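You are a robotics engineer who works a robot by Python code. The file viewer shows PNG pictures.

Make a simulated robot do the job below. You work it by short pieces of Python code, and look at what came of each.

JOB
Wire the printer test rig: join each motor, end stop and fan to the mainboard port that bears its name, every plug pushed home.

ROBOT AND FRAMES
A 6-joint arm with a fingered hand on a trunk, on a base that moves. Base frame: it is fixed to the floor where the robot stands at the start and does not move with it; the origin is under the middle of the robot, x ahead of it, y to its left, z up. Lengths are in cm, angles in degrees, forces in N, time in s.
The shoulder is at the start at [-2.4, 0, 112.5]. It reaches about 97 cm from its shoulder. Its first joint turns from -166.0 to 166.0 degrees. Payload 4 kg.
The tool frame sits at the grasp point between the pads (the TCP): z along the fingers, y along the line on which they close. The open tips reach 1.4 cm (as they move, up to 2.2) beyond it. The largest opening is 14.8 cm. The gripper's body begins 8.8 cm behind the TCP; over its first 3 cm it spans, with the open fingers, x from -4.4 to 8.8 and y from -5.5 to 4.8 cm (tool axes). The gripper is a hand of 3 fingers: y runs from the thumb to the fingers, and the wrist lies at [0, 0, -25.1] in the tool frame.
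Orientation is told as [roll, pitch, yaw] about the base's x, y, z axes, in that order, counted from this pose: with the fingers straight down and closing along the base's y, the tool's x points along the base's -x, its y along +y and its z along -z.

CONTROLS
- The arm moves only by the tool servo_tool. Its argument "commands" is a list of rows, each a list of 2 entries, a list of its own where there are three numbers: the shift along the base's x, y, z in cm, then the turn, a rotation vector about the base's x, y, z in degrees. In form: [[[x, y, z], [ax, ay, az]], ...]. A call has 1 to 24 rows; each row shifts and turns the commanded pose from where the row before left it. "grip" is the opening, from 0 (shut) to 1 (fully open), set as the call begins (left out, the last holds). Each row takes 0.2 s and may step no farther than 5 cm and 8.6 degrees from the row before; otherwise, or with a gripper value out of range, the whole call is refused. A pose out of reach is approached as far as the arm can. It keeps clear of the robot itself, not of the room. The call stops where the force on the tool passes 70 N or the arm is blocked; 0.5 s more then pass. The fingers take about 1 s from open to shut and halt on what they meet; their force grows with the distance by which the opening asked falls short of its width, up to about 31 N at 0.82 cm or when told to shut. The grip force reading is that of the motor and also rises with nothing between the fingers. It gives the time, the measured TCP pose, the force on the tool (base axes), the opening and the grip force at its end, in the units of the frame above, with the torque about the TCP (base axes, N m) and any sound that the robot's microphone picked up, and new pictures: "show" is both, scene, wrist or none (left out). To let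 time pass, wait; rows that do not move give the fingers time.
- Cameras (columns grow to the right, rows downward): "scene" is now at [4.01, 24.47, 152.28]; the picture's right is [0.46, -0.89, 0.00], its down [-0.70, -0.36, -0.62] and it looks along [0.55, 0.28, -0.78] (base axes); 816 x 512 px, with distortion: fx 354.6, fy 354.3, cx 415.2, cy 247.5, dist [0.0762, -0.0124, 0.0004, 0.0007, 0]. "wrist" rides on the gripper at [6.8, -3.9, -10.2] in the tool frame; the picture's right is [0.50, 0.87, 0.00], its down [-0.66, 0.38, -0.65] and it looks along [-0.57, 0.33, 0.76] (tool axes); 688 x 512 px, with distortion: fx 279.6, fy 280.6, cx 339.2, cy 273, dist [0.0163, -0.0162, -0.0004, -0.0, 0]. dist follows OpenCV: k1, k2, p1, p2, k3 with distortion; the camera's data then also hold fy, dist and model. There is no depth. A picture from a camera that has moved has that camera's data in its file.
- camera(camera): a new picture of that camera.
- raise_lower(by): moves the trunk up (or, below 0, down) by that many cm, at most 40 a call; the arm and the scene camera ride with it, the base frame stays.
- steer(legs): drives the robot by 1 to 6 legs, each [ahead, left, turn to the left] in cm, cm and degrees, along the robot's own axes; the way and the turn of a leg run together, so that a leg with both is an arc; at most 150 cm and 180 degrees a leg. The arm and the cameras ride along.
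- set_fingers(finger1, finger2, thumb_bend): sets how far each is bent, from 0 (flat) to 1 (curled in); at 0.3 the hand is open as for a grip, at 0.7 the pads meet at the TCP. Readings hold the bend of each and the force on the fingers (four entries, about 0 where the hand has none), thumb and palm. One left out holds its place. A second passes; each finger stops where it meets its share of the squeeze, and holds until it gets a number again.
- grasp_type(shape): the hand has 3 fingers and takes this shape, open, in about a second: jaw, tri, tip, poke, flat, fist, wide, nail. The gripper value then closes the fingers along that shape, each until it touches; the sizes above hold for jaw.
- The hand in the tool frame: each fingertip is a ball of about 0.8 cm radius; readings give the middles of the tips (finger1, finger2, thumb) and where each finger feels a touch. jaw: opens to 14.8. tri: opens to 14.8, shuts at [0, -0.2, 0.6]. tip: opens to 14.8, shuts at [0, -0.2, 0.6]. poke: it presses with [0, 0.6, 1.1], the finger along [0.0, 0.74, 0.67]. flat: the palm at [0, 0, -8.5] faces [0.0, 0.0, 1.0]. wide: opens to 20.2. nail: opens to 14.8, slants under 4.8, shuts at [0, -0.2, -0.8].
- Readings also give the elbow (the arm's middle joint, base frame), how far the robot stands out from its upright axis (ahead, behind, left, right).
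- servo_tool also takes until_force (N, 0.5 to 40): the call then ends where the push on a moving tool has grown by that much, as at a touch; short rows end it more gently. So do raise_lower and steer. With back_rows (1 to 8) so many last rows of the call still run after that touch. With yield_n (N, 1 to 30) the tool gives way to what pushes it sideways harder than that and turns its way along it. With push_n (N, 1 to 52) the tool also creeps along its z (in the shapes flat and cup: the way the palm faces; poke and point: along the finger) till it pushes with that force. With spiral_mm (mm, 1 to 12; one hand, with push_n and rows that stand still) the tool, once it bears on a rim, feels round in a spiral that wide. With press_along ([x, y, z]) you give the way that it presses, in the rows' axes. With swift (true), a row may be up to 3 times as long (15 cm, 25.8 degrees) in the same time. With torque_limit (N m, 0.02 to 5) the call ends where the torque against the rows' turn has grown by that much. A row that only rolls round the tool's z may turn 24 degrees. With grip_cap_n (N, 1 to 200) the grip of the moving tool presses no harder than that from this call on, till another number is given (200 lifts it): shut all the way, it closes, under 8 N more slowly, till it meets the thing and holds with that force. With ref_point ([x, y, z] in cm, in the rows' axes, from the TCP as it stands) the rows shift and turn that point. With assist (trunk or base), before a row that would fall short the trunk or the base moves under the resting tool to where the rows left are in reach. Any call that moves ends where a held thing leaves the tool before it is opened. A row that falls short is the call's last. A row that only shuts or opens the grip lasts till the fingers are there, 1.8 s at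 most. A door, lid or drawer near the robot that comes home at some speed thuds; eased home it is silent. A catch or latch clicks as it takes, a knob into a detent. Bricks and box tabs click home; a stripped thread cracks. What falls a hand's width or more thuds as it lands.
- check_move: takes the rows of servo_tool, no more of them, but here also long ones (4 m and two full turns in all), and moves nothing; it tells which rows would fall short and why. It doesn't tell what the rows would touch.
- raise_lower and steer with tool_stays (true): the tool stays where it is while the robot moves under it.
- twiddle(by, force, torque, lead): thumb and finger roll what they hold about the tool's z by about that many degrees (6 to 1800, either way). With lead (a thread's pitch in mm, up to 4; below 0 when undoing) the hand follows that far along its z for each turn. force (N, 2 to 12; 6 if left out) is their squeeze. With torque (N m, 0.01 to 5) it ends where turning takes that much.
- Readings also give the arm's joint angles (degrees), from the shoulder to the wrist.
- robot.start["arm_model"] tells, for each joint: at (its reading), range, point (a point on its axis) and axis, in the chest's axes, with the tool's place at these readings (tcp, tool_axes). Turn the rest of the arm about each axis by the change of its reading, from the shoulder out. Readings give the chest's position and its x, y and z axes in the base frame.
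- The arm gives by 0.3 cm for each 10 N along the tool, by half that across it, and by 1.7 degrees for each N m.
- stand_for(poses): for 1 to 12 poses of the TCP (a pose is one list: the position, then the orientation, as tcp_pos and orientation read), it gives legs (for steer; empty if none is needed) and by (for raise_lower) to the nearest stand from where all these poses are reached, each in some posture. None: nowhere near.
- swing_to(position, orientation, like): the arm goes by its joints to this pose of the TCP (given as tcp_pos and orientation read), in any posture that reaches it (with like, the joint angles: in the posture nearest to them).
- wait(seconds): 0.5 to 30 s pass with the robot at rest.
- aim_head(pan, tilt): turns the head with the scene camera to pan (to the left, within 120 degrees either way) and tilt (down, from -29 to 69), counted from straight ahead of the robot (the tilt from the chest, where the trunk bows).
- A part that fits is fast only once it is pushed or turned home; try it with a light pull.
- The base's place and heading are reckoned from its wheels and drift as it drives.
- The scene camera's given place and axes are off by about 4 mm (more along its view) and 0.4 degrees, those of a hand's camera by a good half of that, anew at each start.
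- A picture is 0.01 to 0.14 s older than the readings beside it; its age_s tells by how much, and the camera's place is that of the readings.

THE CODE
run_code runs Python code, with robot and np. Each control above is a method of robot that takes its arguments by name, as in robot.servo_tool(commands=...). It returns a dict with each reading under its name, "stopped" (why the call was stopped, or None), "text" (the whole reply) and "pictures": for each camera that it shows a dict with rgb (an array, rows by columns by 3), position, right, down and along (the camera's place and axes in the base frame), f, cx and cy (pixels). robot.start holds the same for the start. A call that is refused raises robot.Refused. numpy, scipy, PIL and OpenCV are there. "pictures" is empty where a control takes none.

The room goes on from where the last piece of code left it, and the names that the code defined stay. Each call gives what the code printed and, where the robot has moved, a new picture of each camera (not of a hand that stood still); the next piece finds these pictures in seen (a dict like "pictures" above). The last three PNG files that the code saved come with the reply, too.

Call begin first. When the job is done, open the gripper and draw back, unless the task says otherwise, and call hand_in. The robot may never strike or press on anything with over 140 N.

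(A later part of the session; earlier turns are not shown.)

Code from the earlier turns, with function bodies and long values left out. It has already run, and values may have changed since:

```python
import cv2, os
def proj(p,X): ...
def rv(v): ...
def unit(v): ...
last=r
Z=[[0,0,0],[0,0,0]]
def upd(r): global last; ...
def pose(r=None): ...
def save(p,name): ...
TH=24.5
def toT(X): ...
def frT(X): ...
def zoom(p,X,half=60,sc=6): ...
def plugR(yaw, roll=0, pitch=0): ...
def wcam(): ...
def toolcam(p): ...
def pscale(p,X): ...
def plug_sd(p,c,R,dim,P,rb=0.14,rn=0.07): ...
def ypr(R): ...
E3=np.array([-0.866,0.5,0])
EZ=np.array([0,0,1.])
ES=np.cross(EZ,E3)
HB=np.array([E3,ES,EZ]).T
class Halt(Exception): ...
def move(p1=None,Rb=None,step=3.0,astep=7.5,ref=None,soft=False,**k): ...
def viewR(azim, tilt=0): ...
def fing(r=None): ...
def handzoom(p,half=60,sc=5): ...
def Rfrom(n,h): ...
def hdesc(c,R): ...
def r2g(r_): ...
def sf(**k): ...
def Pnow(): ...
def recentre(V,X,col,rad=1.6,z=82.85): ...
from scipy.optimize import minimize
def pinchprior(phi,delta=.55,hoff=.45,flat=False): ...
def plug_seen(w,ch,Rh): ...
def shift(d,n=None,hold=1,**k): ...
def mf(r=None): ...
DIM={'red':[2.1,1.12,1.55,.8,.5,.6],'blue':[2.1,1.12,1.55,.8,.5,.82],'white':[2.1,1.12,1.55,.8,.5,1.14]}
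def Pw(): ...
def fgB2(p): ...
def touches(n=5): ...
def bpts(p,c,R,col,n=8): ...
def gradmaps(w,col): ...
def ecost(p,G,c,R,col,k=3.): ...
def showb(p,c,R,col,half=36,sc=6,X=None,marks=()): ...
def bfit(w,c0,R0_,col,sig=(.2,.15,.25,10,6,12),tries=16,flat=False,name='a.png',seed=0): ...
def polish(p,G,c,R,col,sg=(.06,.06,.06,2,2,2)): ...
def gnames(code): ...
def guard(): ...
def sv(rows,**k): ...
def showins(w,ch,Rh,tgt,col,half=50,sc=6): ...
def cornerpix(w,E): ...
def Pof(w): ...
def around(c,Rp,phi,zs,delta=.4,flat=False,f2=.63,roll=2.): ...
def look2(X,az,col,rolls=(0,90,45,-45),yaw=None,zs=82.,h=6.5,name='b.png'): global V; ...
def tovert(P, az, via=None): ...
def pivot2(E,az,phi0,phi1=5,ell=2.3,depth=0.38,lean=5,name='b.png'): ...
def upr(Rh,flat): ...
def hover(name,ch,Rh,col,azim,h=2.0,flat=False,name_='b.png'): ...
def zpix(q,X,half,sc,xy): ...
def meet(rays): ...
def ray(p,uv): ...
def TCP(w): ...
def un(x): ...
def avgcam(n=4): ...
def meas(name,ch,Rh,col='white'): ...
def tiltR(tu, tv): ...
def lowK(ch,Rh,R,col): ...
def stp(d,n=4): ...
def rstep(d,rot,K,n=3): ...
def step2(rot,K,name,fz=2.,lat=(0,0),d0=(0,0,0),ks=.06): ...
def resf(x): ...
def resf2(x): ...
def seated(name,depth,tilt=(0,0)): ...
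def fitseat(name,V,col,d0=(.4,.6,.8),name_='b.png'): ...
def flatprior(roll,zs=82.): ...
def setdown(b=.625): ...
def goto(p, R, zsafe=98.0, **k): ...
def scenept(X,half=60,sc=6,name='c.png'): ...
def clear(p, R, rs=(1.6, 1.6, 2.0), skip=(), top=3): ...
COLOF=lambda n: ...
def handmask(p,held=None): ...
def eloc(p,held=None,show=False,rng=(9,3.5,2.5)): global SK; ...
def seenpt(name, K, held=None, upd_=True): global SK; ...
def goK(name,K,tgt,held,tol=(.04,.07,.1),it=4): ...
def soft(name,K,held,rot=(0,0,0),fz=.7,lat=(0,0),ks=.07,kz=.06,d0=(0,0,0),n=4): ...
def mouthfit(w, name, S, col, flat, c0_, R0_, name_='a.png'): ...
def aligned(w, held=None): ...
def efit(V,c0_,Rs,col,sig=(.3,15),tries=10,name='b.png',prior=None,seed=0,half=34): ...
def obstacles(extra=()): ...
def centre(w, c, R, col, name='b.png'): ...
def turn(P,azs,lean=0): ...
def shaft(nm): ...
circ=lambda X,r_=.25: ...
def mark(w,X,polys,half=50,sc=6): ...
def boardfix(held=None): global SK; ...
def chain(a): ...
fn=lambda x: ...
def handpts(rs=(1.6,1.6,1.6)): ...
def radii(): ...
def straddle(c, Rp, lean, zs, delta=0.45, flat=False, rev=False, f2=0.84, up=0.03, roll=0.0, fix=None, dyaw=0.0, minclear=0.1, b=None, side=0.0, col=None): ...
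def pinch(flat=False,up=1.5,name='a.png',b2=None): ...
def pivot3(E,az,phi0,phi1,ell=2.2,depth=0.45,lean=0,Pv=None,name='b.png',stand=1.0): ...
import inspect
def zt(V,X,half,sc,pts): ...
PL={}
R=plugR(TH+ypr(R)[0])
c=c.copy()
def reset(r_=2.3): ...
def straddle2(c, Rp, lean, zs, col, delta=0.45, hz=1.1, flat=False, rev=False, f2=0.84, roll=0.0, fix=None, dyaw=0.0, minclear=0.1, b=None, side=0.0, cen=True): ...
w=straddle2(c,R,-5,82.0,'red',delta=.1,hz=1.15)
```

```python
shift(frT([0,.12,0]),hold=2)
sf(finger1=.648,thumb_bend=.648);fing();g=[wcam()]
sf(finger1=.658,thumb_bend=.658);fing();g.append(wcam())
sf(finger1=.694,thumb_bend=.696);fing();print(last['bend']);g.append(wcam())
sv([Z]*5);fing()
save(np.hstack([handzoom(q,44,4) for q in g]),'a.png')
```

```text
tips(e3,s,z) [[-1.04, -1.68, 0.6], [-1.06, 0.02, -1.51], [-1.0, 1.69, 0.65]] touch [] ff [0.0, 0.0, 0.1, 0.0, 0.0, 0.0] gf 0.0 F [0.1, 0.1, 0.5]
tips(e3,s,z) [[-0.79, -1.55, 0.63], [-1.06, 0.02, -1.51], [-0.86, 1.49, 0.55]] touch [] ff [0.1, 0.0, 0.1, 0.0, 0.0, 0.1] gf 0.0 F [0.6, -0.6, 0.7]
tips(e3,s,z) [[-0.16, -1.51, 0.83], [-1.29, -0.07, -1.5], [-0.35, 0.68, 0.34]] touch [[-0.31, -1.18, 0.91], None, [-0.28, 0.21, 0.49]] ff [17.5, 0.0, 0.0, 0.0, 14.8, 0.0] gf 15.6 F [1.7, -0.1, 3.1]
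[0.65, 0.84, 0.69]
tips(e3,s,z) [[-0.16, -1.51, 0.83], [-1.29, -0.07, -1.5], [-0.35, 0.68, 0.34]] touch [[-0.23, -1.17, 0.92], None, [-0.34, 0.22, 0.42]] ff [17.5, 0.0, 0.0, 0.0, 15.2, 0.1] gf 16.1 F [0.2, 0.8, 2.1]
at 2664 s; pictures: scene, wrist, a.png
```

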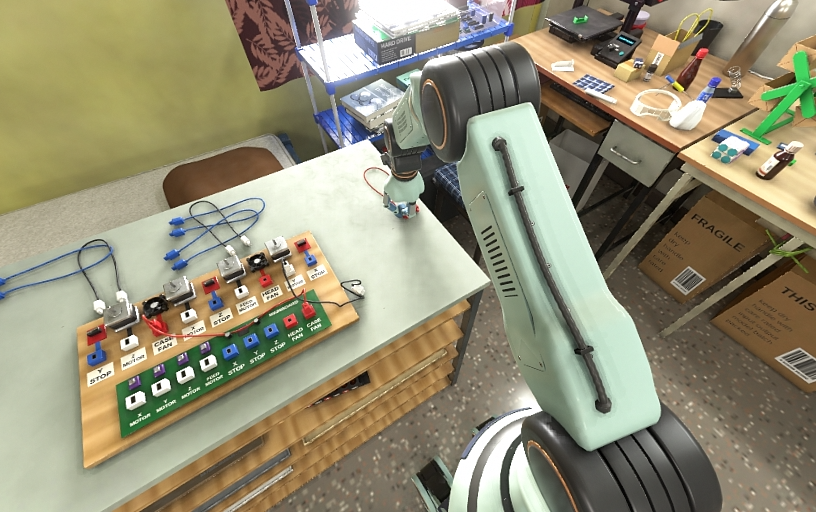

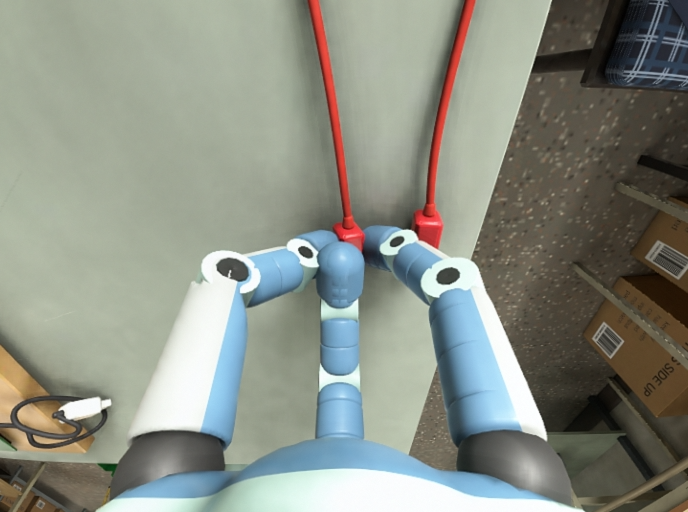

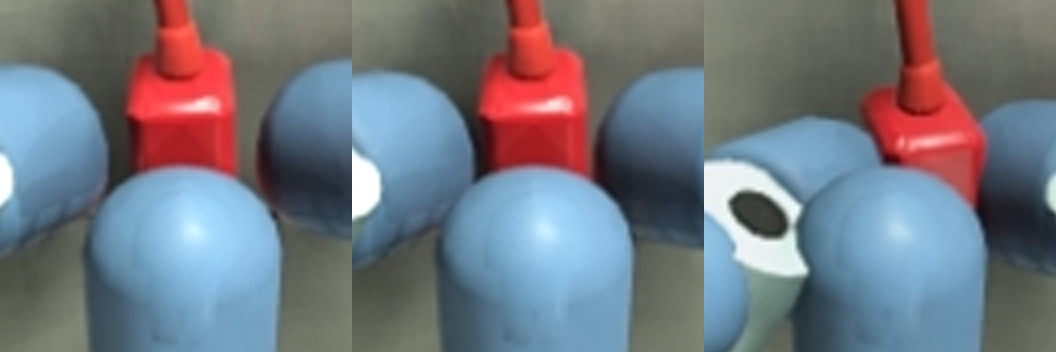

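```python
sv([[[0,0,.2],[0,0,0]]]*5+[Z]*3);fing();g=[wcam()]
upd(robot.wait(seconds=5));fing();g.append(wcam())
T=touches(8)@HB;print(T.round(2))
save(np.hstack([handzoom(q,44,5) for q in g]),'a.png')
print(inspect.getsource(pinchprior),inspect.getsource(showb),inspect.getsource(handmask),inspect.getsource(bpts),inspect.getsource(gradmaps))
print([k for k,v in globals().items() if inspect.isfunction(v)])
```

```text
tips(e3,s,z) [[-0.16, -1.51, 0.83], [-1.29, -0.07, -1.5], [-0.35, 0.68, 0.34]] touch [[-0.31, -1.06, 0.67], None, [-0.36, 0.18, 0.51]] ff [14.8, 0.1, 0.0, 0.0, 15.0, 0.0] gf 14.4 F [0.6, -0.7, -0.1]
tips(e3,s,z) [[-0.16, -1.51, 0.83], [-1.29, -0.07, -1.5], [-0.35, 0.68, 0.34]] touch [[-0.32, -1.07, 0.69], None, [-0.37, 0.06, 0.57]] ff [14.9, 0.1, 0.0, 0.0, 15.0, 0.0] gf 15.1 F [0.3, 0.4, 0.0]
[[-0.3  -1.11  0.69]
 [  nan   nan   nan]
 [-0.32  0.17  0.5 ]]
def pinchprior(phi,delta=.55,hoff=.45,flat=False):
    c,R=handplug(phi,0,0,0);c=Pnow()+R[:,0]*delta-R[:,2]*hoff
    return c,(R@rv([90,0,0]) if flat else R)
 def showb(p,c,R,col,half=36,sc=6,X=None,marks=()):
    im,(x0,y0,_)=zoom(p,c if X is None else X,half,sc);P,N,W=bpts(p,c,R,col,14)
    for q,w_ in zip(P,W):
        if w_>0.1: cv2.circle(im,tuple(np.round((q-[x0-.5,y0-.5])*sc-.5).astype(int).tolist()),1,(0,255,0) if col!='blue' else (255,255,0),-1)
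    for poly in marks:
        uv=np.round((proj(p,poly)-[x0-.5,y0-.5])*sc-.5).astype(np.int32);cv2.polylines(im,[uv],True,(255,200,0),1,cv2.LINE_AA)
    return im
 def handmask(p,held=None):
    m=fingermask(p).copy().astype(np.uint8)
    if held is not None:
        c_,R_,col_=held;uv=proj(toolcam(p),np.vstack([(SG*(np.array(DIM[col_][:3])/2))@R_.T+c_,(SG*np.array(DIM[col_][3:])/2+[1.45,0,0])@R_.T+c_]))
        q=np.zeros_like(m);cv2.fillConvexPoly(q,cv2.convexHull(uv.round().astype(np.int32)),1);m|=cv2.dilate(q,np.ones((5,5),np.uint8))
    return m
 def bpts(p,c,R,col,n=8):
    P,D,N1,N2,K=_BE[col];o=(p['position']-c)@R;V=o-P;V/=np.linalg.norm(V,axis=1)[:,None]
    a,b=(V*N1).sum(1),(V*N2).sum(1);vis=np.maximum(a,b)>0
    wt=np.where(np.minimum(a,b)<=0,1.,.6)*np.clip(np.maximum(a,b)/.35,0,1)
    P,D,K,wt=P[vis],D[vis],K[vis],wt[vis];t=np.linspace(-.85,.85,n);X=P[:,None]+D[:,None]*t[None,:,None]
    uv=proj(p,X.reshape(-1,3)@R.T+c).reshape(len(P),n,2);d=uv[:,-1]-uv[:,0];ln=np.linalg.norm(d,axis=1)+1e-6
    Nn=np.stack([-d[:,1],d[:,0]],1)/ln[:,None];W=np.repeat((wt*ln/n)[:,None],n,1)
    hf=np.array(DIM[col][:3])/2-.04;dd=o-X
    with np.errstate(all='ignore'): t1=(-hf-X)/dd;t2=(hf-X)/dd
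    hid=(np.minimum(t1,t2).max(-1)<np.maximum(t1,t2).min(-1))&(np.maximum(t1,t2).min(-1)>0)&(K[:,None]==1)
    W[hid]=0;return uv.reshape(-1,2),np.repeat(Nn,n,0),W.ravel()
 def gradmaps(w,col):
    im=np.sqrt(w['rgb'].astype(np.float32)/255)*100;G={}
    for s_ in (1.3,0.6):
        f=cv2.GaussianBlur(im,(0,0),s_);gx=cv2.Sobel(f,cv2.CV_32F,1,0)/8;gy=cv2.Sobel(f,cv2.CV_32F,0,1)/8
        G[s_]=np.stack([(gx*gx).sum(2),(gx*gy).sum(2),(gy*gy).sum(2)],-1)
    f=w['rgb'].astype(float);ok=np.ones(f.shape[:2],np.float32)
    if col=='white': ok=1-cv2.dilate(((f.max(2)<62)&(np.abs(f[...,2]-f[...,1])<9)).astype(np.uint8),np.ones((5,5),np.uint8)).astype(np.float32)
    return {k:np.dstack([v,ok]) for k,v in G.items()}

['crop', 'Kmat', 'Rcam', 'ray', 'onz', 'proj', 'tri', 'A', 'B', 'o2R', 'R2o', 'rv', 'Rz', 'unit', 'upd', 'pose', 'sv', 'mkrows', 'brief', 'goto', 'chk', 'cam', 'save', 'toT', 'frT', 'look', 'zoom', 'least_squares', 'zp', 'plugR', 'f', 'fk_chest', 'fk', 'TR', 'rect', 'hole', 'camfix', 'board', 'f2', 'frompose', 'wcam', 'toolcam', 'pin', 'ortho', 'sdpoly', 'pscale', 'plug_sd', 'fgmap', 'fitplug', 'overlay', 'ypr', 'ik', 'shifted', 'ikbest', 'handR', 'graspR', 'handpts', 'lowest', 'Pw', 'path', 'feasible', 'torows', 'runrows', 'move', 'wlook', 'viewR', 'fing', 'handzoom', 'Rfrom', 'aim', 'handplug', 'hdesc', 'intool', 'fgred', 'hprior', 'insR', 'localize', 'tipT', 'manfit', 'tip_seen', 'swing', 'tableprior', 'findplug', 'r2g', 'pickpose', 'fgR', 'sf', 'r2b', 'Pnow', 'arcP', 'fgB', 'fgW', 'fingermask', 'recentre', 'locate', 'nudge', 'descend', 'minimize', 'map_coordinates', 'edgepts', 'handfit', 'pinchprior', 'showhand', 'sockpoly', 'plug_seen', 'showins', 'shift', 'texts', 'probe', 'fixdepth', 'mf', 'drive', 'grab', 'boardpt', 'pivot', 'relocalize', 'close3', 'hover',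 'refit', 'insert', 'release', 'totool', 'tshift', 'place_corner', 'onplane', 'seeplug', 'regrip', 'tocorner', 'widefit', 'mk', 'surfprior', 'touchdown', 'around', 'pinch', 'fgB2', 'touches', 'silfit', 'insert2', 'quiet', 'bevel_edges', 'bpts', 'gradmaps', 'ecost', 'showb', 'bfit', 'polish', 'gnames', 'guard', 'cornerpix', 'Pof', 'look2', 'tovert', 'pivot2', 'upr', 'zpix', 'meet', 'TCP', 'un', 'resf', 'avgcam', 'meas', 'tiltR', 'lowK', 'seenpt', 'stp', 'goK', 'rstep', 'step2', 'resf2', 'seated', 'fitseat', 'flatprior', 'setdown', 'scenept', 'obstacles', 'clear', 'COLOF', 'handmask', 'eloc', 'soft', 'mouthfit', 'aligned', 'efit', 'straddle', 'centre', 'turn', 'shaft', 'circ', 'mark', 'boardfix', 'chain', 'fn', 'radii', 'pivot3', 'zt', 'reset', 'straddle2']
at 2673 s; pictures: scene, wrist, a.png
```

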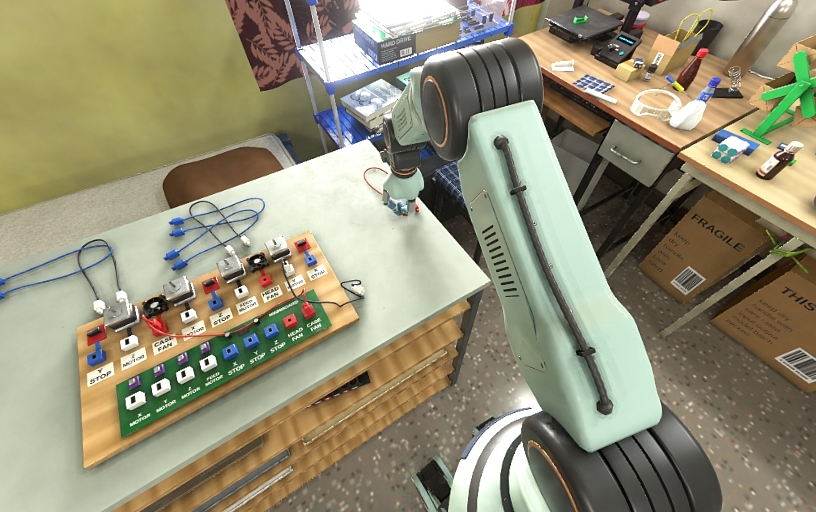

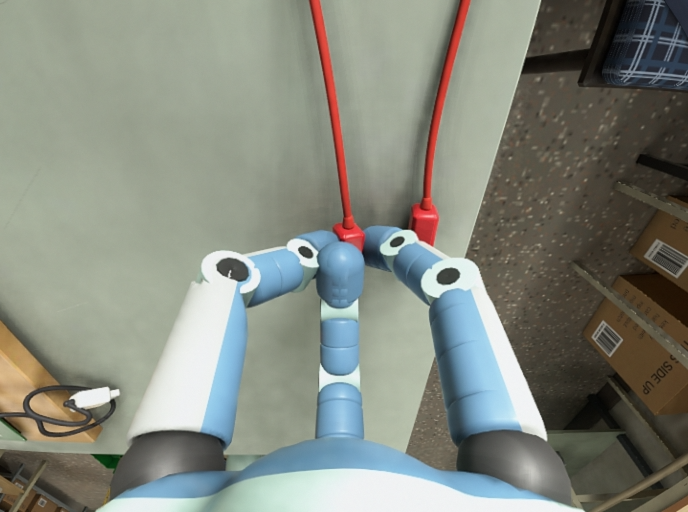

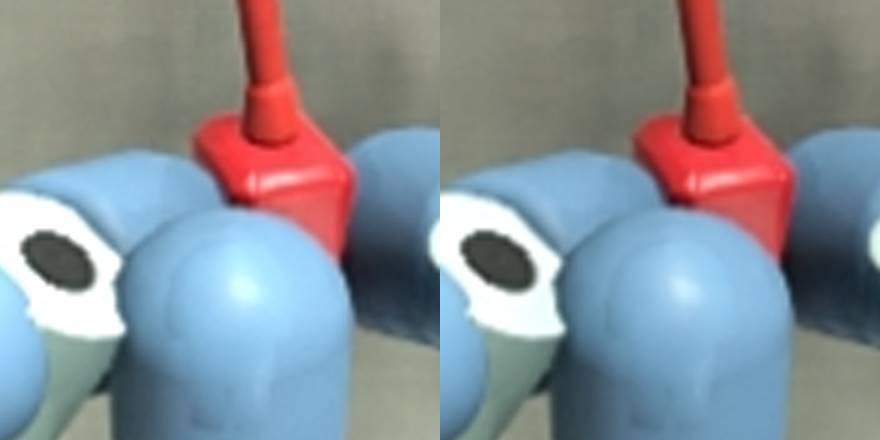

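```python
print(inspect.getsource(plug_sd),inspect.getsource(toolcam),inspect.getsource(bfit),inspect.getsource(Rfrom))
def fmask(p,grow=.12):
    # finger mask that follows the true tips, also for a curled finger 2
    m=np.zeros((512,688),np.uint8);tcm=toolcam(p)
    for az,t in zip((30,150,-90),p['tips']):
        e=np.array([np.cos(np.radians(az)),np.sin(np.radians(az)),0]);r_=t@e
        if t[2]<-.8: ch=[np.r_[t,.82],np.r_[e*1.04+EZ*-1.86,.85],np.r_[e*3.8+EZ*-3.94,1.0],np.r_[e*3.8+EZ*-9.3,1.2]]
        else:
            o=t-e*r_-EZ*t[2]
            ch=[np.r_[t,.78],np.r_[o*.9+e*np.interp(r_,[0,1.8,8.2],[2.0,3.55,7.9])+EZ*np.interp(r_,[1.8,8.2],[-.87,-1.55]),.85],np.r_[o*.6+e*np.interp(r_,[0,1.8,8.2],[4,4.9,6.65])+EZ*np.interp(r_,[1.8,8.2],[-4.05,-4.8]),1.05],np.r_[e*3.8+EZ*-9.3,1.2]]
        for a,b in zip(ch,ch[1:]):
            for k in np.linspace(0,1,10):
                x=a*(1-k)+b*k;uv=proj(tcm,x[:3])[0];cv2.circle(m,(int(round(uv[0])),int(round(uv[1]))),int((x[3]+grow)*pscale(tcm,x[:3])),1,-1)
    m[432:]=1;return m
def boxsd(X,c,R,col,bev=.12):
    q=np.abs((X-c)@R)-(np.array(DIM[col][:3])/2-bev);return np.linalg.norm(np.maximum(q,0),axis=-1)+np.minimum(q.max(-1),0)-bev
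def hfit(w,ch,Rh,col,sig=(.25,.1,.25,12,12,12),idx=(0,2),pad=.56,tries=8,name='b.png',seed=0,wc=.08,half=36):
    # pose of the held plug in the tool frame; sig: along e3,s,z and about them
    tc=toolcam(w);tc['rgb']=w['rgb'];G=gradmaps(w,col);m=fmask(w,.05)
    for k in G: G[k][...,3]*=(m==0)
    sg=np.array(sig,float);T=w['tips'][list(idx)];rng=np.random.default_rng(seed)
    def un_(x): return ch+HB@(x[:3]*sg[:3]),rv(HB@(x[3:]*sg[3:]))@Rh
    def cost(x,s_):
        c,R=un_(x);return ecost(tc,G[s_],c,R,col)+.5*x@x+.5*np.sum(((boxsd(T,c,R,col)-pad)/wc)**2)
    C=sorted([(cost(x,1.3),i,x) for i,x in enumerate(rng.normal(size=(70*tries,6))*.9)]);res=[]
    for _,_,x in C[:tries]:
        for s_,st in ((1.3,.4),(.6,.15)): x=minimize(cost,x,args=(s_,),method='Nelder-Mead',options=dict(initial_simplex=np.vstack([x,x+np.eye(6)*st]),maxfev=300,xatol=.02,fatol=.02)).x
        res.append((cost(x,.6),x))
    res.sort(key=lambda t:t[0])
    for a,x in res[:5:2]: print(round(float(a),1),hdesc(*un_(x)))
    c,R=un_(res[0][1]);P=T.mean(0);print('pinch in plug',((T-c)@R).round(2).tolist())
    if name: save(np.hstack([zoom(tc,c,half,6)[0],showb(tc,c,R,col,half,6)]),name)
    return c,R
w=avgcam();Pc=HB@np.array([-.31,-.47,.6])
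Rh=Rfrom(HB@unit([1,0,-.08]),HB@unit([0,-.3,-1]));ch=Pc-Rh[:,0]*.25-Rh[:,2]*.35
ch,Rh=hfit(w,ch,Rh,'red')
```

```text
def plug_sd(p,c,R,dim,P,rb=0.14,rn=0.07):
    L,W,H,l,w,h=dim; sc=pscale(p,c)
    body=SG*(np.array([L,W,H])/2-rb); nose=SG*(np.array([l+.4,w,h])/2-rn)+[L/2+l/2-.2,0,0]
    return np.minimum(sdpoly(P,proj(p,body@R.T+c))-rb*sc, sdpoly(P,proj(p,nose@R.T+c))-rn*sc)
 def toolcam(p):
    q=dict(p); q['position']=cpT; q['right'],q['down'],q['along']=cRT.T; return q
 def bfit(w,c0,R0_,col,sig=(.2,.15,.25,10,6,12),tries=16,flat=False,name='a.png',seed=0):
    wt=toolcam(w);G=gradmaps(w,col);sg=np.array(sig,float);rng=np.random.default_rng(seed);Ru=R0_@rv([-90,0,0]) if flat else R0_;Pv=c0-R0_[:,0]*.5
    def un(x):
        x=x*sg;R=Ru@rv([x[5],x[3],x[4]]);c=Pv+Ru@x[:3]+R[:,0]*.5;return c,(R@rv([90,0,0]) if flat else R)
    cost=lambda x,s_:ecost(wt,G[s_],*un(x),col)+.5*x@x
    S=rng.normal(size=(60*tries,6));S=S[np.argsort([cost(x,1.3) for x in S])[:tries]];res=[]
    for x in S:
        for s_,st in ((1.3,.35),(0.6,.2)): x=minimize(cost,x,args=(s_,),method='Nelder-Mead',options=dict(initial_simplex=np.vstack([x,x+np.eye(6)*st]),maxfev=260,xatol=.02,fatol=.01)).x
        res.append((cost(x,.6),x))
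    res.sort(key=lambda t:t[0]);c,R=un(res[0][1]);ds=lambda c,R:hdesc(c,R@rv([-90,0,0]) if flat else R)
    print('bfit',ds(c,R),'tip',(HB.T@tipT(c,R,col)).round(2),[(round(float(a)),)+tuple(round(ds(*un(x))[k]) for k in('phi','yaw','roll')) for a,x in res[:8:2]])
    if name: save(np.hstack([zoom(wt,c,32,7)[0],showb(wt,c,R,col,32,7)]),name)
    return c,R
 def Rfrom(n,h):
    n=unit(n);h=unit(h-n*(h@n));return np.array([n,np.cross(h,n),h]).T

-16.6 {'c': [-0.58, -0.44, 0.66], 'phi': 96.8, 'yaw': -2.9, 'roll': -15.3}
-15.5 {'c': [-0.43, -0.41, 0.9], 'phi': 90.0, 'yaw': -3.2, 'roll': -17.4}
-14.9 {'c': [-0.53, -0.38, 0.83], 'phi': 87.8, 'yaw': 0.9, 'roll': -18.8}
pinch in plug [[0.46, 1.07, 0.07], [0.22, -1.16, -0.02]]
at 2673 s; pictures: b.png
```

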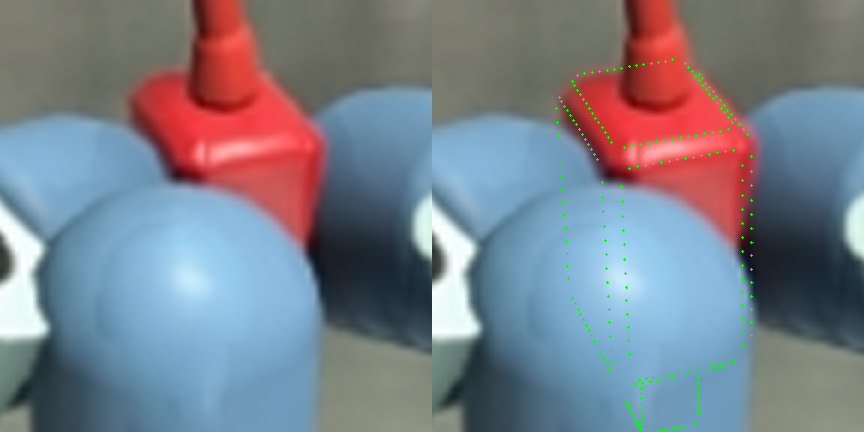

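```python
def levelR(Rh,yaw): return plugR(TH+yaw)@Rh.T
def putdown(ch,Rh,uv,yaw,zs=82.,flat=False,b=.615,lift=1.0):
    Rt=levelR(upr(Rh,flat),yaw);hh=.585 if flat else .8;X=frT([uv[0],uv[1],zs+hh])
    move(X+[0,0,lift]-Rt@ch,Rt,step=1.2,astep=4,ref=ch);move(X+[0,0,.45]-Rt@ch,step=.3)
    for i in range(14):
        r=sv([[[0,0,-.07],[0,0,0]],Z,Z,Z])
        if r['mean force'][2]>.7: break
    w=wcam();cs,Rs=plug_seen(w,ch,Rh);print('down',i,mf(),toT(cs).round(2),ypr(Rs).round())
    shift([0,0,.08]);sf(finger1=b,thumb_bend=b);g=[w,wcam()];shift([0,0,3],n=4);g.append(wcam())
    save(np.hstack([handzoom(q,50,4) for q in g]),'a.png');return cs,Rs
Rh=Rfrom(HB@unit([1,-.03,-.06]),HB@unit([0,-.3,-1]))
cs,Rs=putdown(ch,Rh,(62,-22.5),180)
```

```text
down 1 [-0.16 -0.05  1.15] [ 61.95 -22.61  82.99] [-180.    0.    0.]
at 2680 s; pictures: scene, wrist, a.png
```

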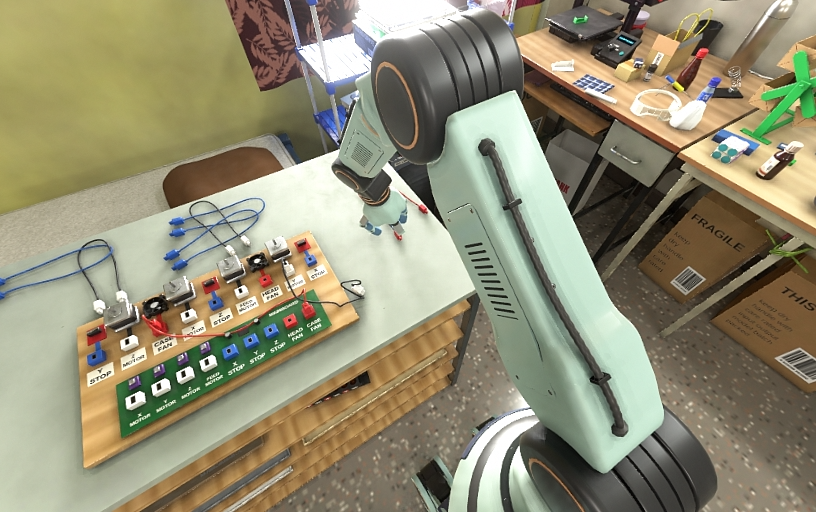

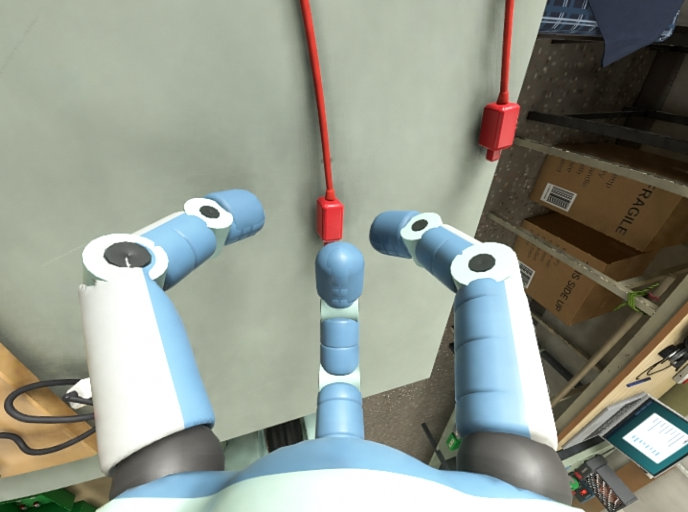

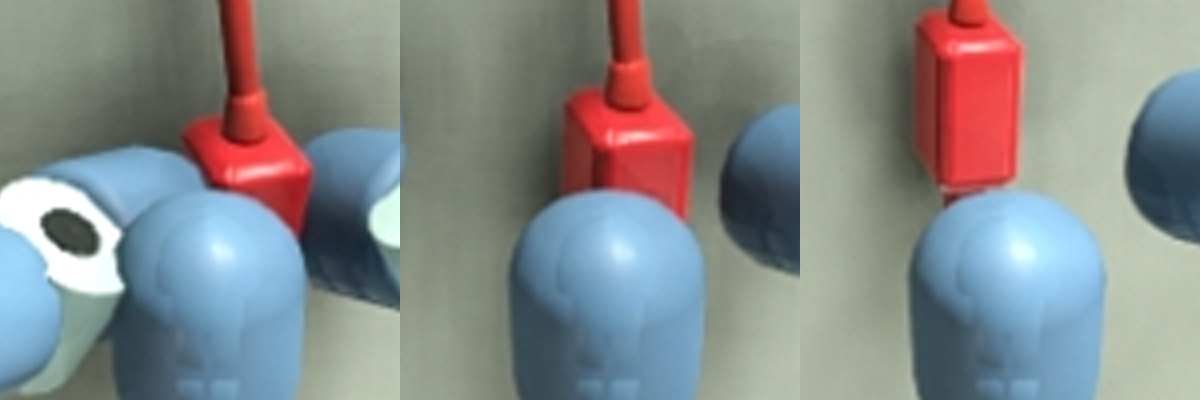

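```python
reset()
def survey(X,views,h=5.5):
    V=[]
    for az,ln in views:
        Rv=viewR(az,ln);goto(X+[0,0,h]+Rv@E3*2.0,Rv);V.append(avgcam(3))
    return V
V=survey(frT([64,-26,82.8]),((0,0),(60,5),(120,5)))
for nm,X in (('r1',cs),('r2',PL['r2'][0])):
    X=recentre(V,recentre(V,X,'red'),'red');PL[nm]=efit(V,X,[plugR(TH+180)],'red',sig=(.15,8),tries=5,name=nm+'.png',half=28)
```

```text
efit [(-133, [61.91, -22.56, 82.77], [175.0, 0.0, 2.0]), (-132, [61.92, -22.56, 82.8], [175.0, 0.0, 2.0]), (-117, [61.9, -22.56, 82.8], [176.0, 0.0, 8.0])]
efit [(-126, [65.93, -32.66, 82.58], [-171.0, -0.0, -1.0]), (-126, [65.93, -32.66, 82.6], [-171.0, -0.0, -1.0]), (-111, [66.0, -32.6, 82.73], [-174.0, -6.0, -0.0])]
at 2690 s; pictures: scene, wrist, r1.png, r2.png
```

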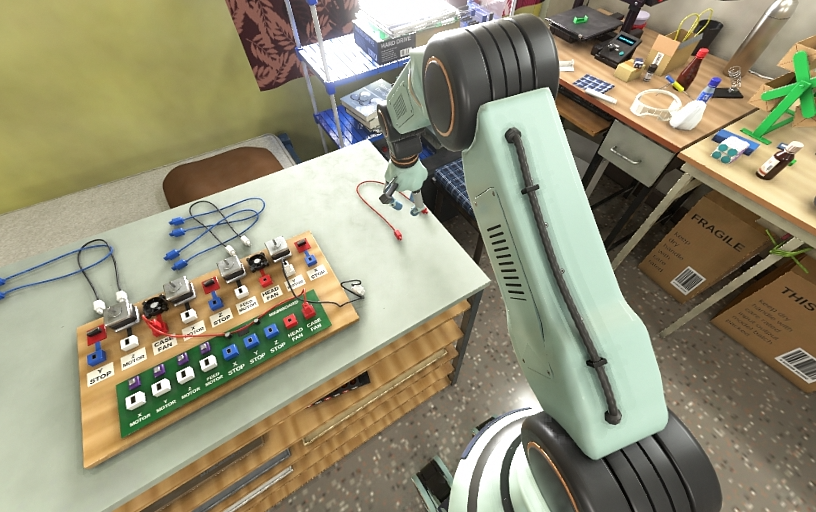

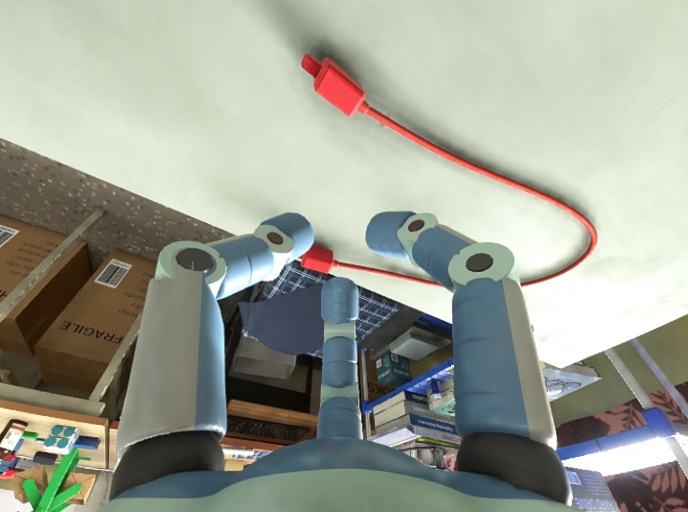

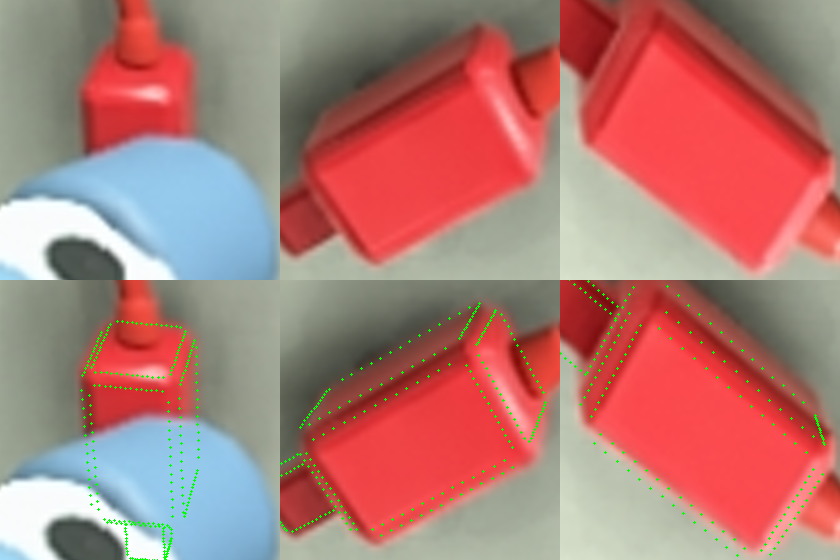

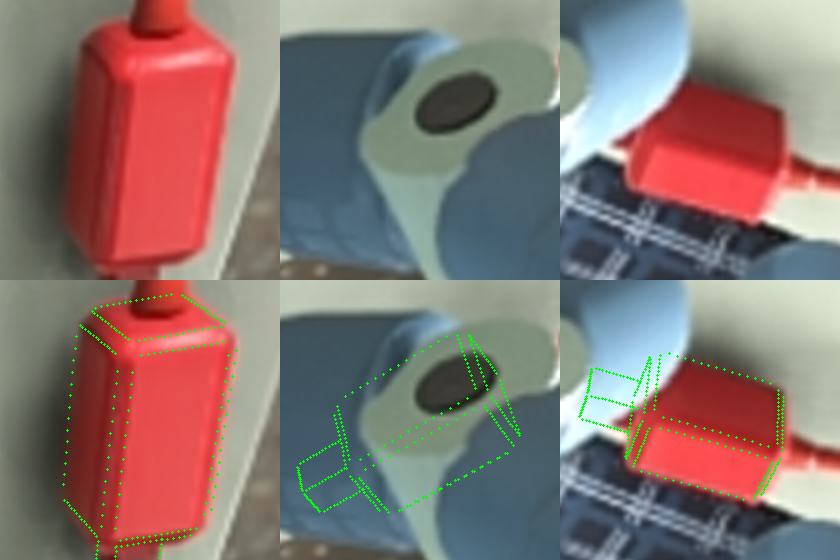

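```python
c,R=PL['r2'];R=plugR(TH+ypr(R)[0]);c=c.copy();c[2]=82.8
V=survey(c,((10,0),(75,5),(140,5)),h=5)
c,R=efit(V,c,[R],'red',sig=(.15,6),tries=5,name='r2.png',half=28);R=plugR(TH+ypr(R)[0]);c[2]=82.8
w=straddle2(c,R,0,82.0,'red',delta=.7,hz=1.08)
sf(finger1=.648,thumb_bend=.648);g=[wcam()];fing()
sf(finger1=.658,thumb_bend=.658);g.append(wcam());fing()
save(np.hstack([handzoom(q,44,4) for q in g]),'a.png')
```

```text
efit [(-195, [65.95, -32.69, 82.72], [-171.0, 2.0, 1.0]), (-195, [65.94, -32.68, 82.72], [-171.0, 2.0, 1.0]), (-192, [65.96, -32.69, 82.7], [-171.0, -0.0, 1.0])]
clear [(0.49, 'table', 'th0'), (23.47, 'board', 'th7'), (24.83, 'dXSstop', 'th7')]
centre [ 0.01 -0.06  0.  ]
P [-0.02  0.15  1.09] [ 0.08  0.38 -0.17] [0.1, 0.1, 0.0, 0.1, 0.0, 0.1]
tips(e3,s,z) [[-0.97, -1.53, 0.58], [-1.26, -0.05, -1.53], [-0.96, 1.63, 0.58]] touch [] ff [0.0, 0.0, 0.1, 0.1, 0.0, 0.0] gf 0.0 F [-0.2, -0.1, -0.6]
tips(e3,s,z) [[-0.82, -1.57, 0.57], [-1.26, -0.05, -1.53], [-0.85, 1.51, 0.59]] touch [] ff [0.0, 0.0, 0.1, 0.0, 0.0, 0.1] gf 0.0 F [0.5, -0.1, -0.2]
at 2708 s; pictures: scene, wrist, r2.png, b.png, a.png
```

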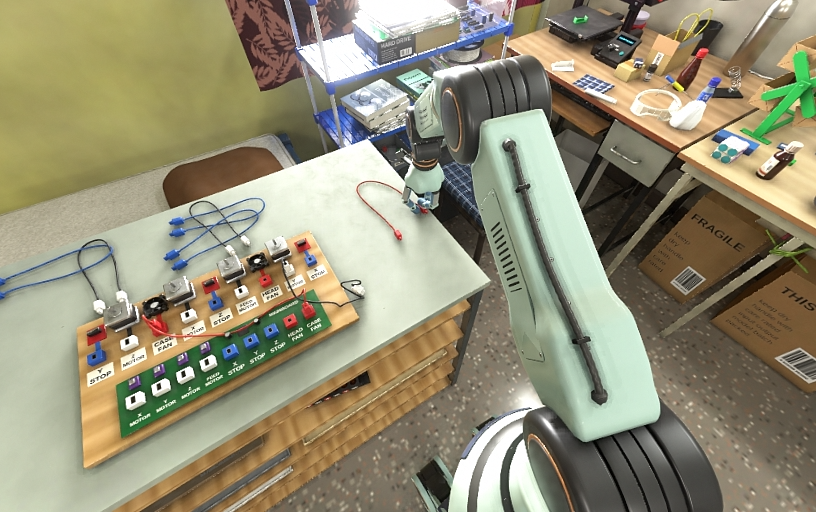

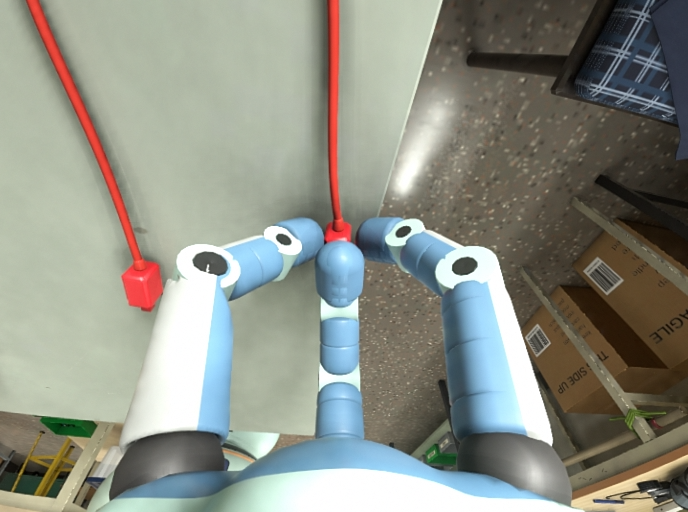

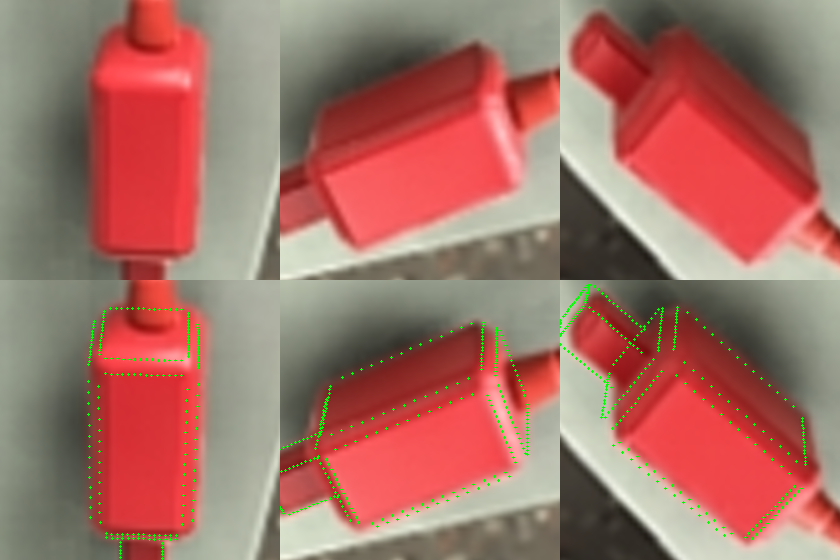

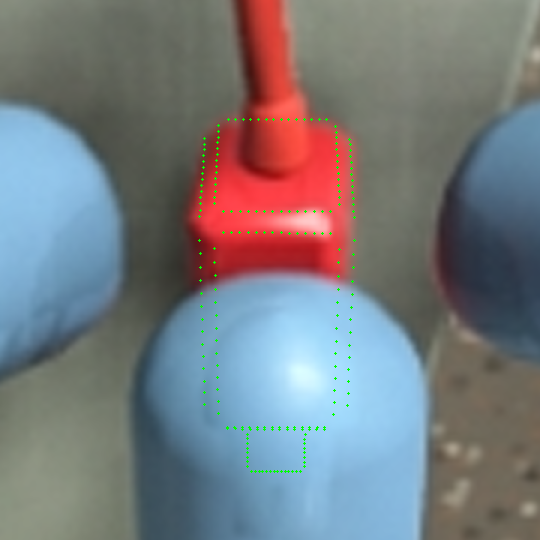

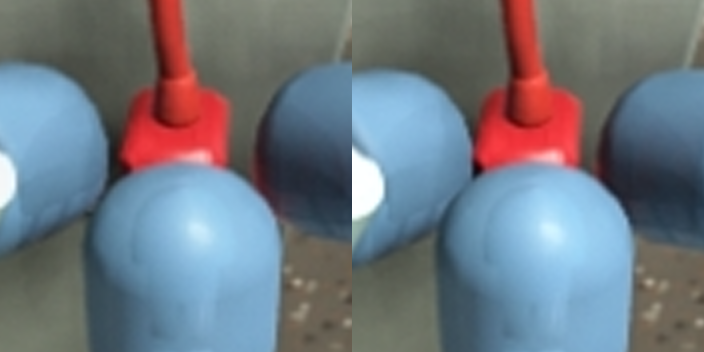

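```python
sf(finger1=.687,thumb_bend=.686);fing();print(last['bend']);g=[wcam()]
sv([[[0,0,.2],[0,0,0]]]*5+[Z]*3);fing();g.append(wcam())
T=touches(6)@HB;print(T.round(2))
save(np.hstack([handzoom(q,44,5) for q in g]),'a.png')
```

```text
tips(e3,s,z) [[-0.53, -1.45, 0.84], [-1.26, -0.05, -1.53], [-0.37, 0.82, 0.45]] touch [[-0.54, -0.93, 0.77], None, [-0.5, 0.3, 0.52]] ff [13.9, 0.0, 0.0, 0.1, 11.7, 0.0] gf 13.0 F [-0.4, 0.6, 2.7]
[0.65, 0.84, 0.68]
tips(e3,s,z) [[-0.53, -1.45, 0.84], [-1.26, -0.05, -1.53], [-0.37, 0.82, 0.45]] touch [[-0.46, -0.99, 0.63], None, [-0.47, 0.26, 0.49]] ff [12.1, 0.0, 0.0, 0.1, 12.2, 0.0] gf 11.6 F [-0.2, -0.3, 0.4]
[[-0.46 -0.98  0.59]
 [  nan   nan   nan]
 [-0.51  0.27  0.47]]
at 2713 s; pictures: scene, wrist, a.png
```

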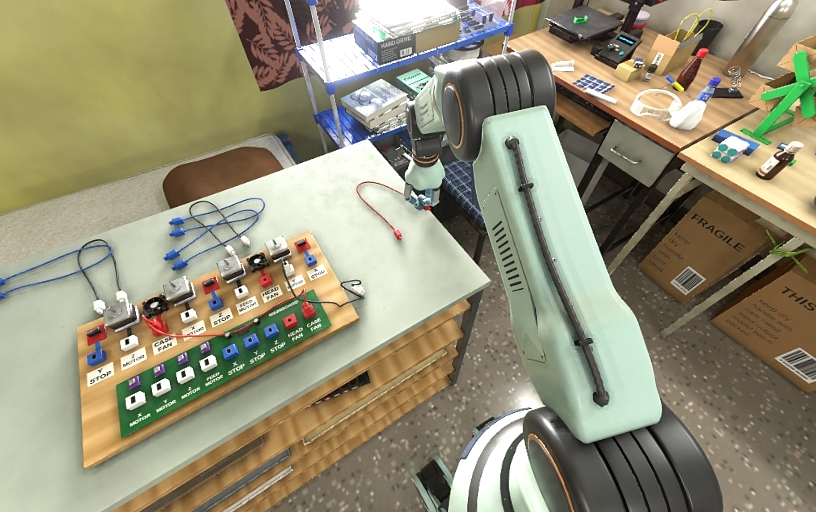

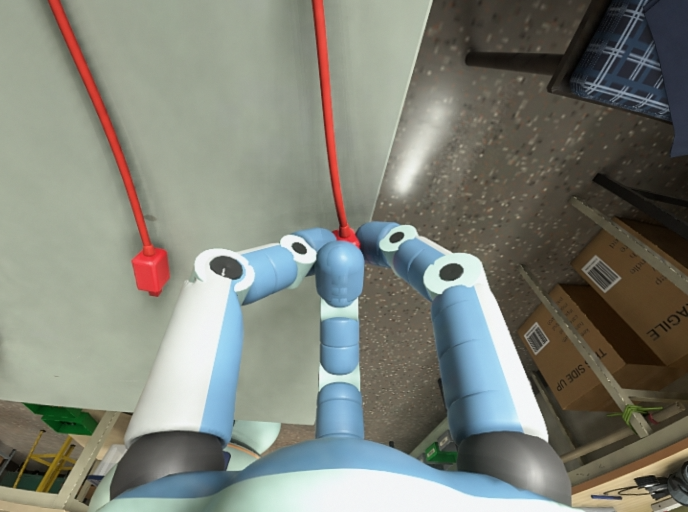

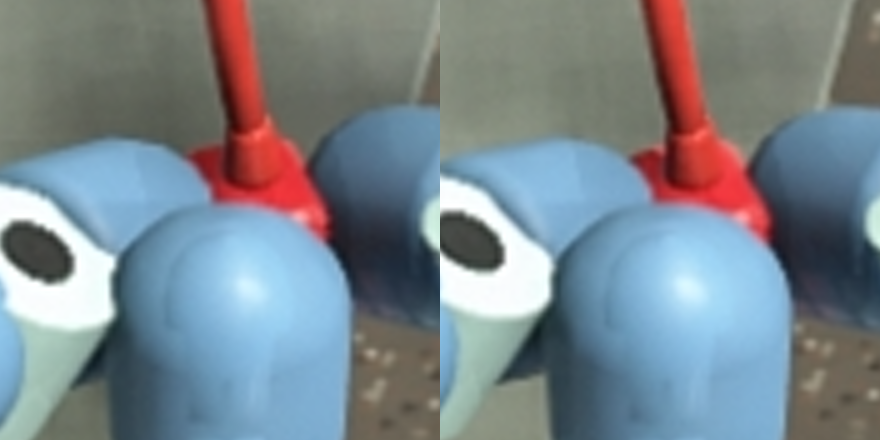

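```python
def pinchpose(delta,hoff,phi,flat=False,k=1.5):
    # rough pose in the tool from the two fingertips
    T=np.array(last['fingertips']);s_=unit(T[2]-T[0]);Pc=(T[0]+T[2])/2;sh=HB.T@s_
    s_=HB@unit([sh[0],sh[1],sh[2]*k]);n=HB@np.array([np.sin(np.radians(phi)),0,np.cos(np.radians(phi))]);n=unit(n-s_*(n@s_))
    h=np.cross(s_,n);h*=np.sign(h@(HB@np.array([np.cos(np.radians(phi)),0,-np.sin(np.radians(phi))])))
    R=Rfrom(n,h);c=Pc+n*delta-h*hoff
    return c,(R@rv([90,0,0]) if flat else R)
ch,Rh=pinchpose(.3,.25,90);print(hdesc(ch,Rh))
cs,Rs=putdown(ch,Rh,(62.5,-28.3),183)
reset()
V=survey(frT([62,-22,82.8]),((0,0),(60,5),(120,5)),h=5)
for nm,X in (('r1',PL['r1'][0]),):
    X=recentre(V,recentre(V,X,'red'),'red');PL[nm]=efit(V,X,[plugR(TH+180)],'red',sig=(.15,8),tries=5,name=nm+'.png',half=28)
PL['r2']=(cs,Rs)
```

```text
{'c': [-0.15, -0.27, 0.89], 'phi': 89.1, 'yaw': -3.7, 'roll': -14.4}
down 8 [0.16 0.18 0.75] [ 62.58 -28.38  82.62] [-177.    0.   -0.]
efit [(-215, [61.91, -22.62, 82.66], [175.0, -5.0, 3.0]), (-214, [61.91, -22.62, 82.66], [175.0, -5.0, 3.0]), (-208, [61.92, -22.6, 82.67], [175.0, -4.0, 2.0])]
at 2736 s; pictures: scene, wrist, a.png, r1.png
```

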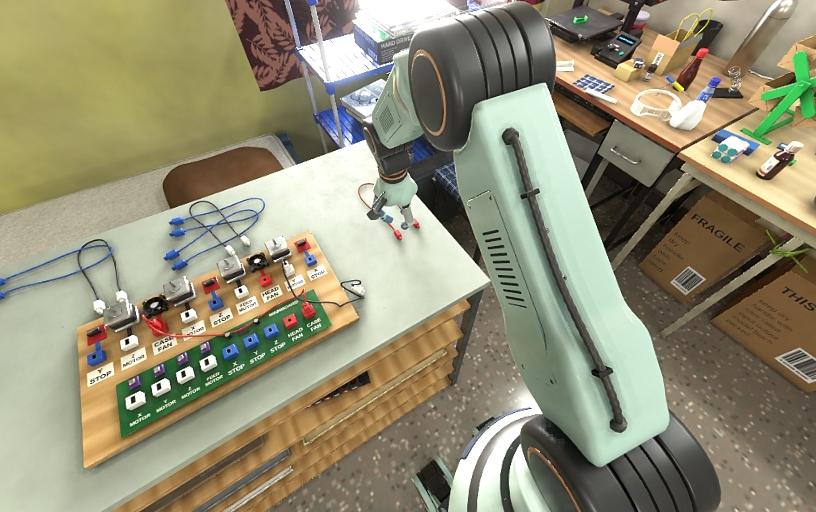

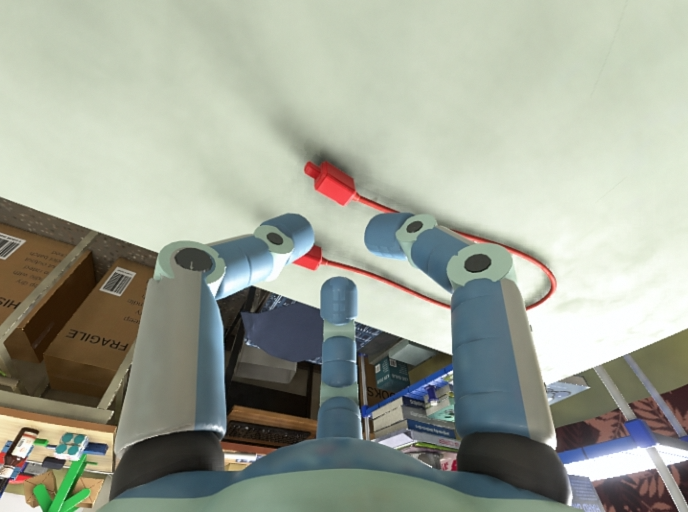

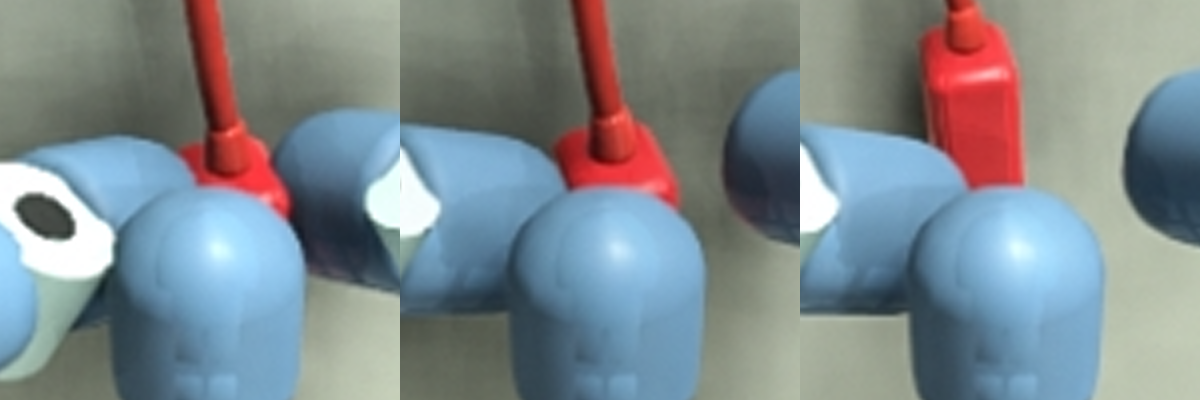

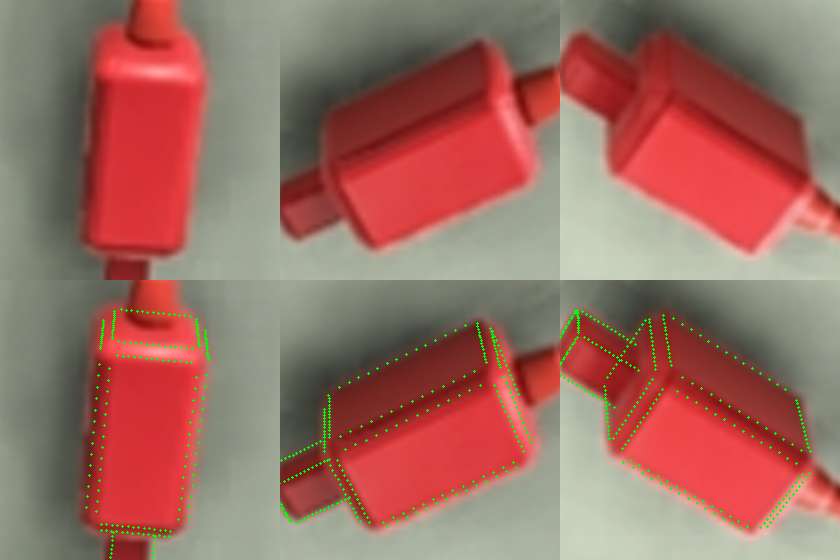

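```python
def pinch2(flat=False,b=(.687,.686),up=1.0,name='a.png'):
    pre=(.634,.642) if flat else (.648,.658);g=[]
    for x in pre:
        sf(finger1=x,thumb_bend=x)
        if max(last['finger forces'])>.5: print('early touch',x,last['finger forces'])
    g.append(wcam());sf(finger1=b[0],thumb_bend=b[1]);g.append(wcam());fing()
    r=sv([[[0,0,up/5],[0,0,0]]]*5+[Z]*3);fing();g.append(wcam())
    if name: save(np.hstack([handzoom(q,40,4) for q in g]),name)
    if r['stopped'] or min(r['finger forces'][0],r['finger forces'][4])<4: raise Halt('not held %s'%r['stopped'])
c,R=PL['r1'];R=plugR(TH+ypr(R)[0]);c=c.copy();c[2]=82.7
w=straddle2(c,R,0,81.92,'red',delta=.7,hz=1.1)
pinch2(b=(.690,.688))
```

```text
clear [(0.43, 'table', 'f10'), (14.07, 'board', 'th7'), (15.77, 'dXS', 'th7')]
centre [0.01 0.09 0.  ]
P [-0.09  0.02  1.14] [-0.42 -0.06 -0.07] [0.0, 0.0, 0.0, 0.0, 0.0, 0.0]
tips(e3,s,z) [[-0.45, -1.48, 0.85], [-1.32, 0.05, -1.61], [-0.46, 0.68, 0.34]] touch [[-0.38, -1.06, 0.89], None, [-0.48, 0.28, 0.65]] ff [16.4, 0.0, 0.0, 0.0, 13.3, 0.2] gf 15.4 F [0.9, -0.2, 3.9]
tips(e3,s,z) [[-0.45, -1.48, 0.85], [-1.32, 0.05, -1.61], [-0.46, 0.68, 0.34]] touch [[-0.42, -0.95, 0.68], None, [-0.53, 0.27, 0.71]] ff [12.9, 0.0, 0.1, 0.0, 13.0, 0.0] gf 13.0 F [1.2, 0.2, 0.5]
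at 2749 s; pictures: scene, wrist, b.png, a.png
```

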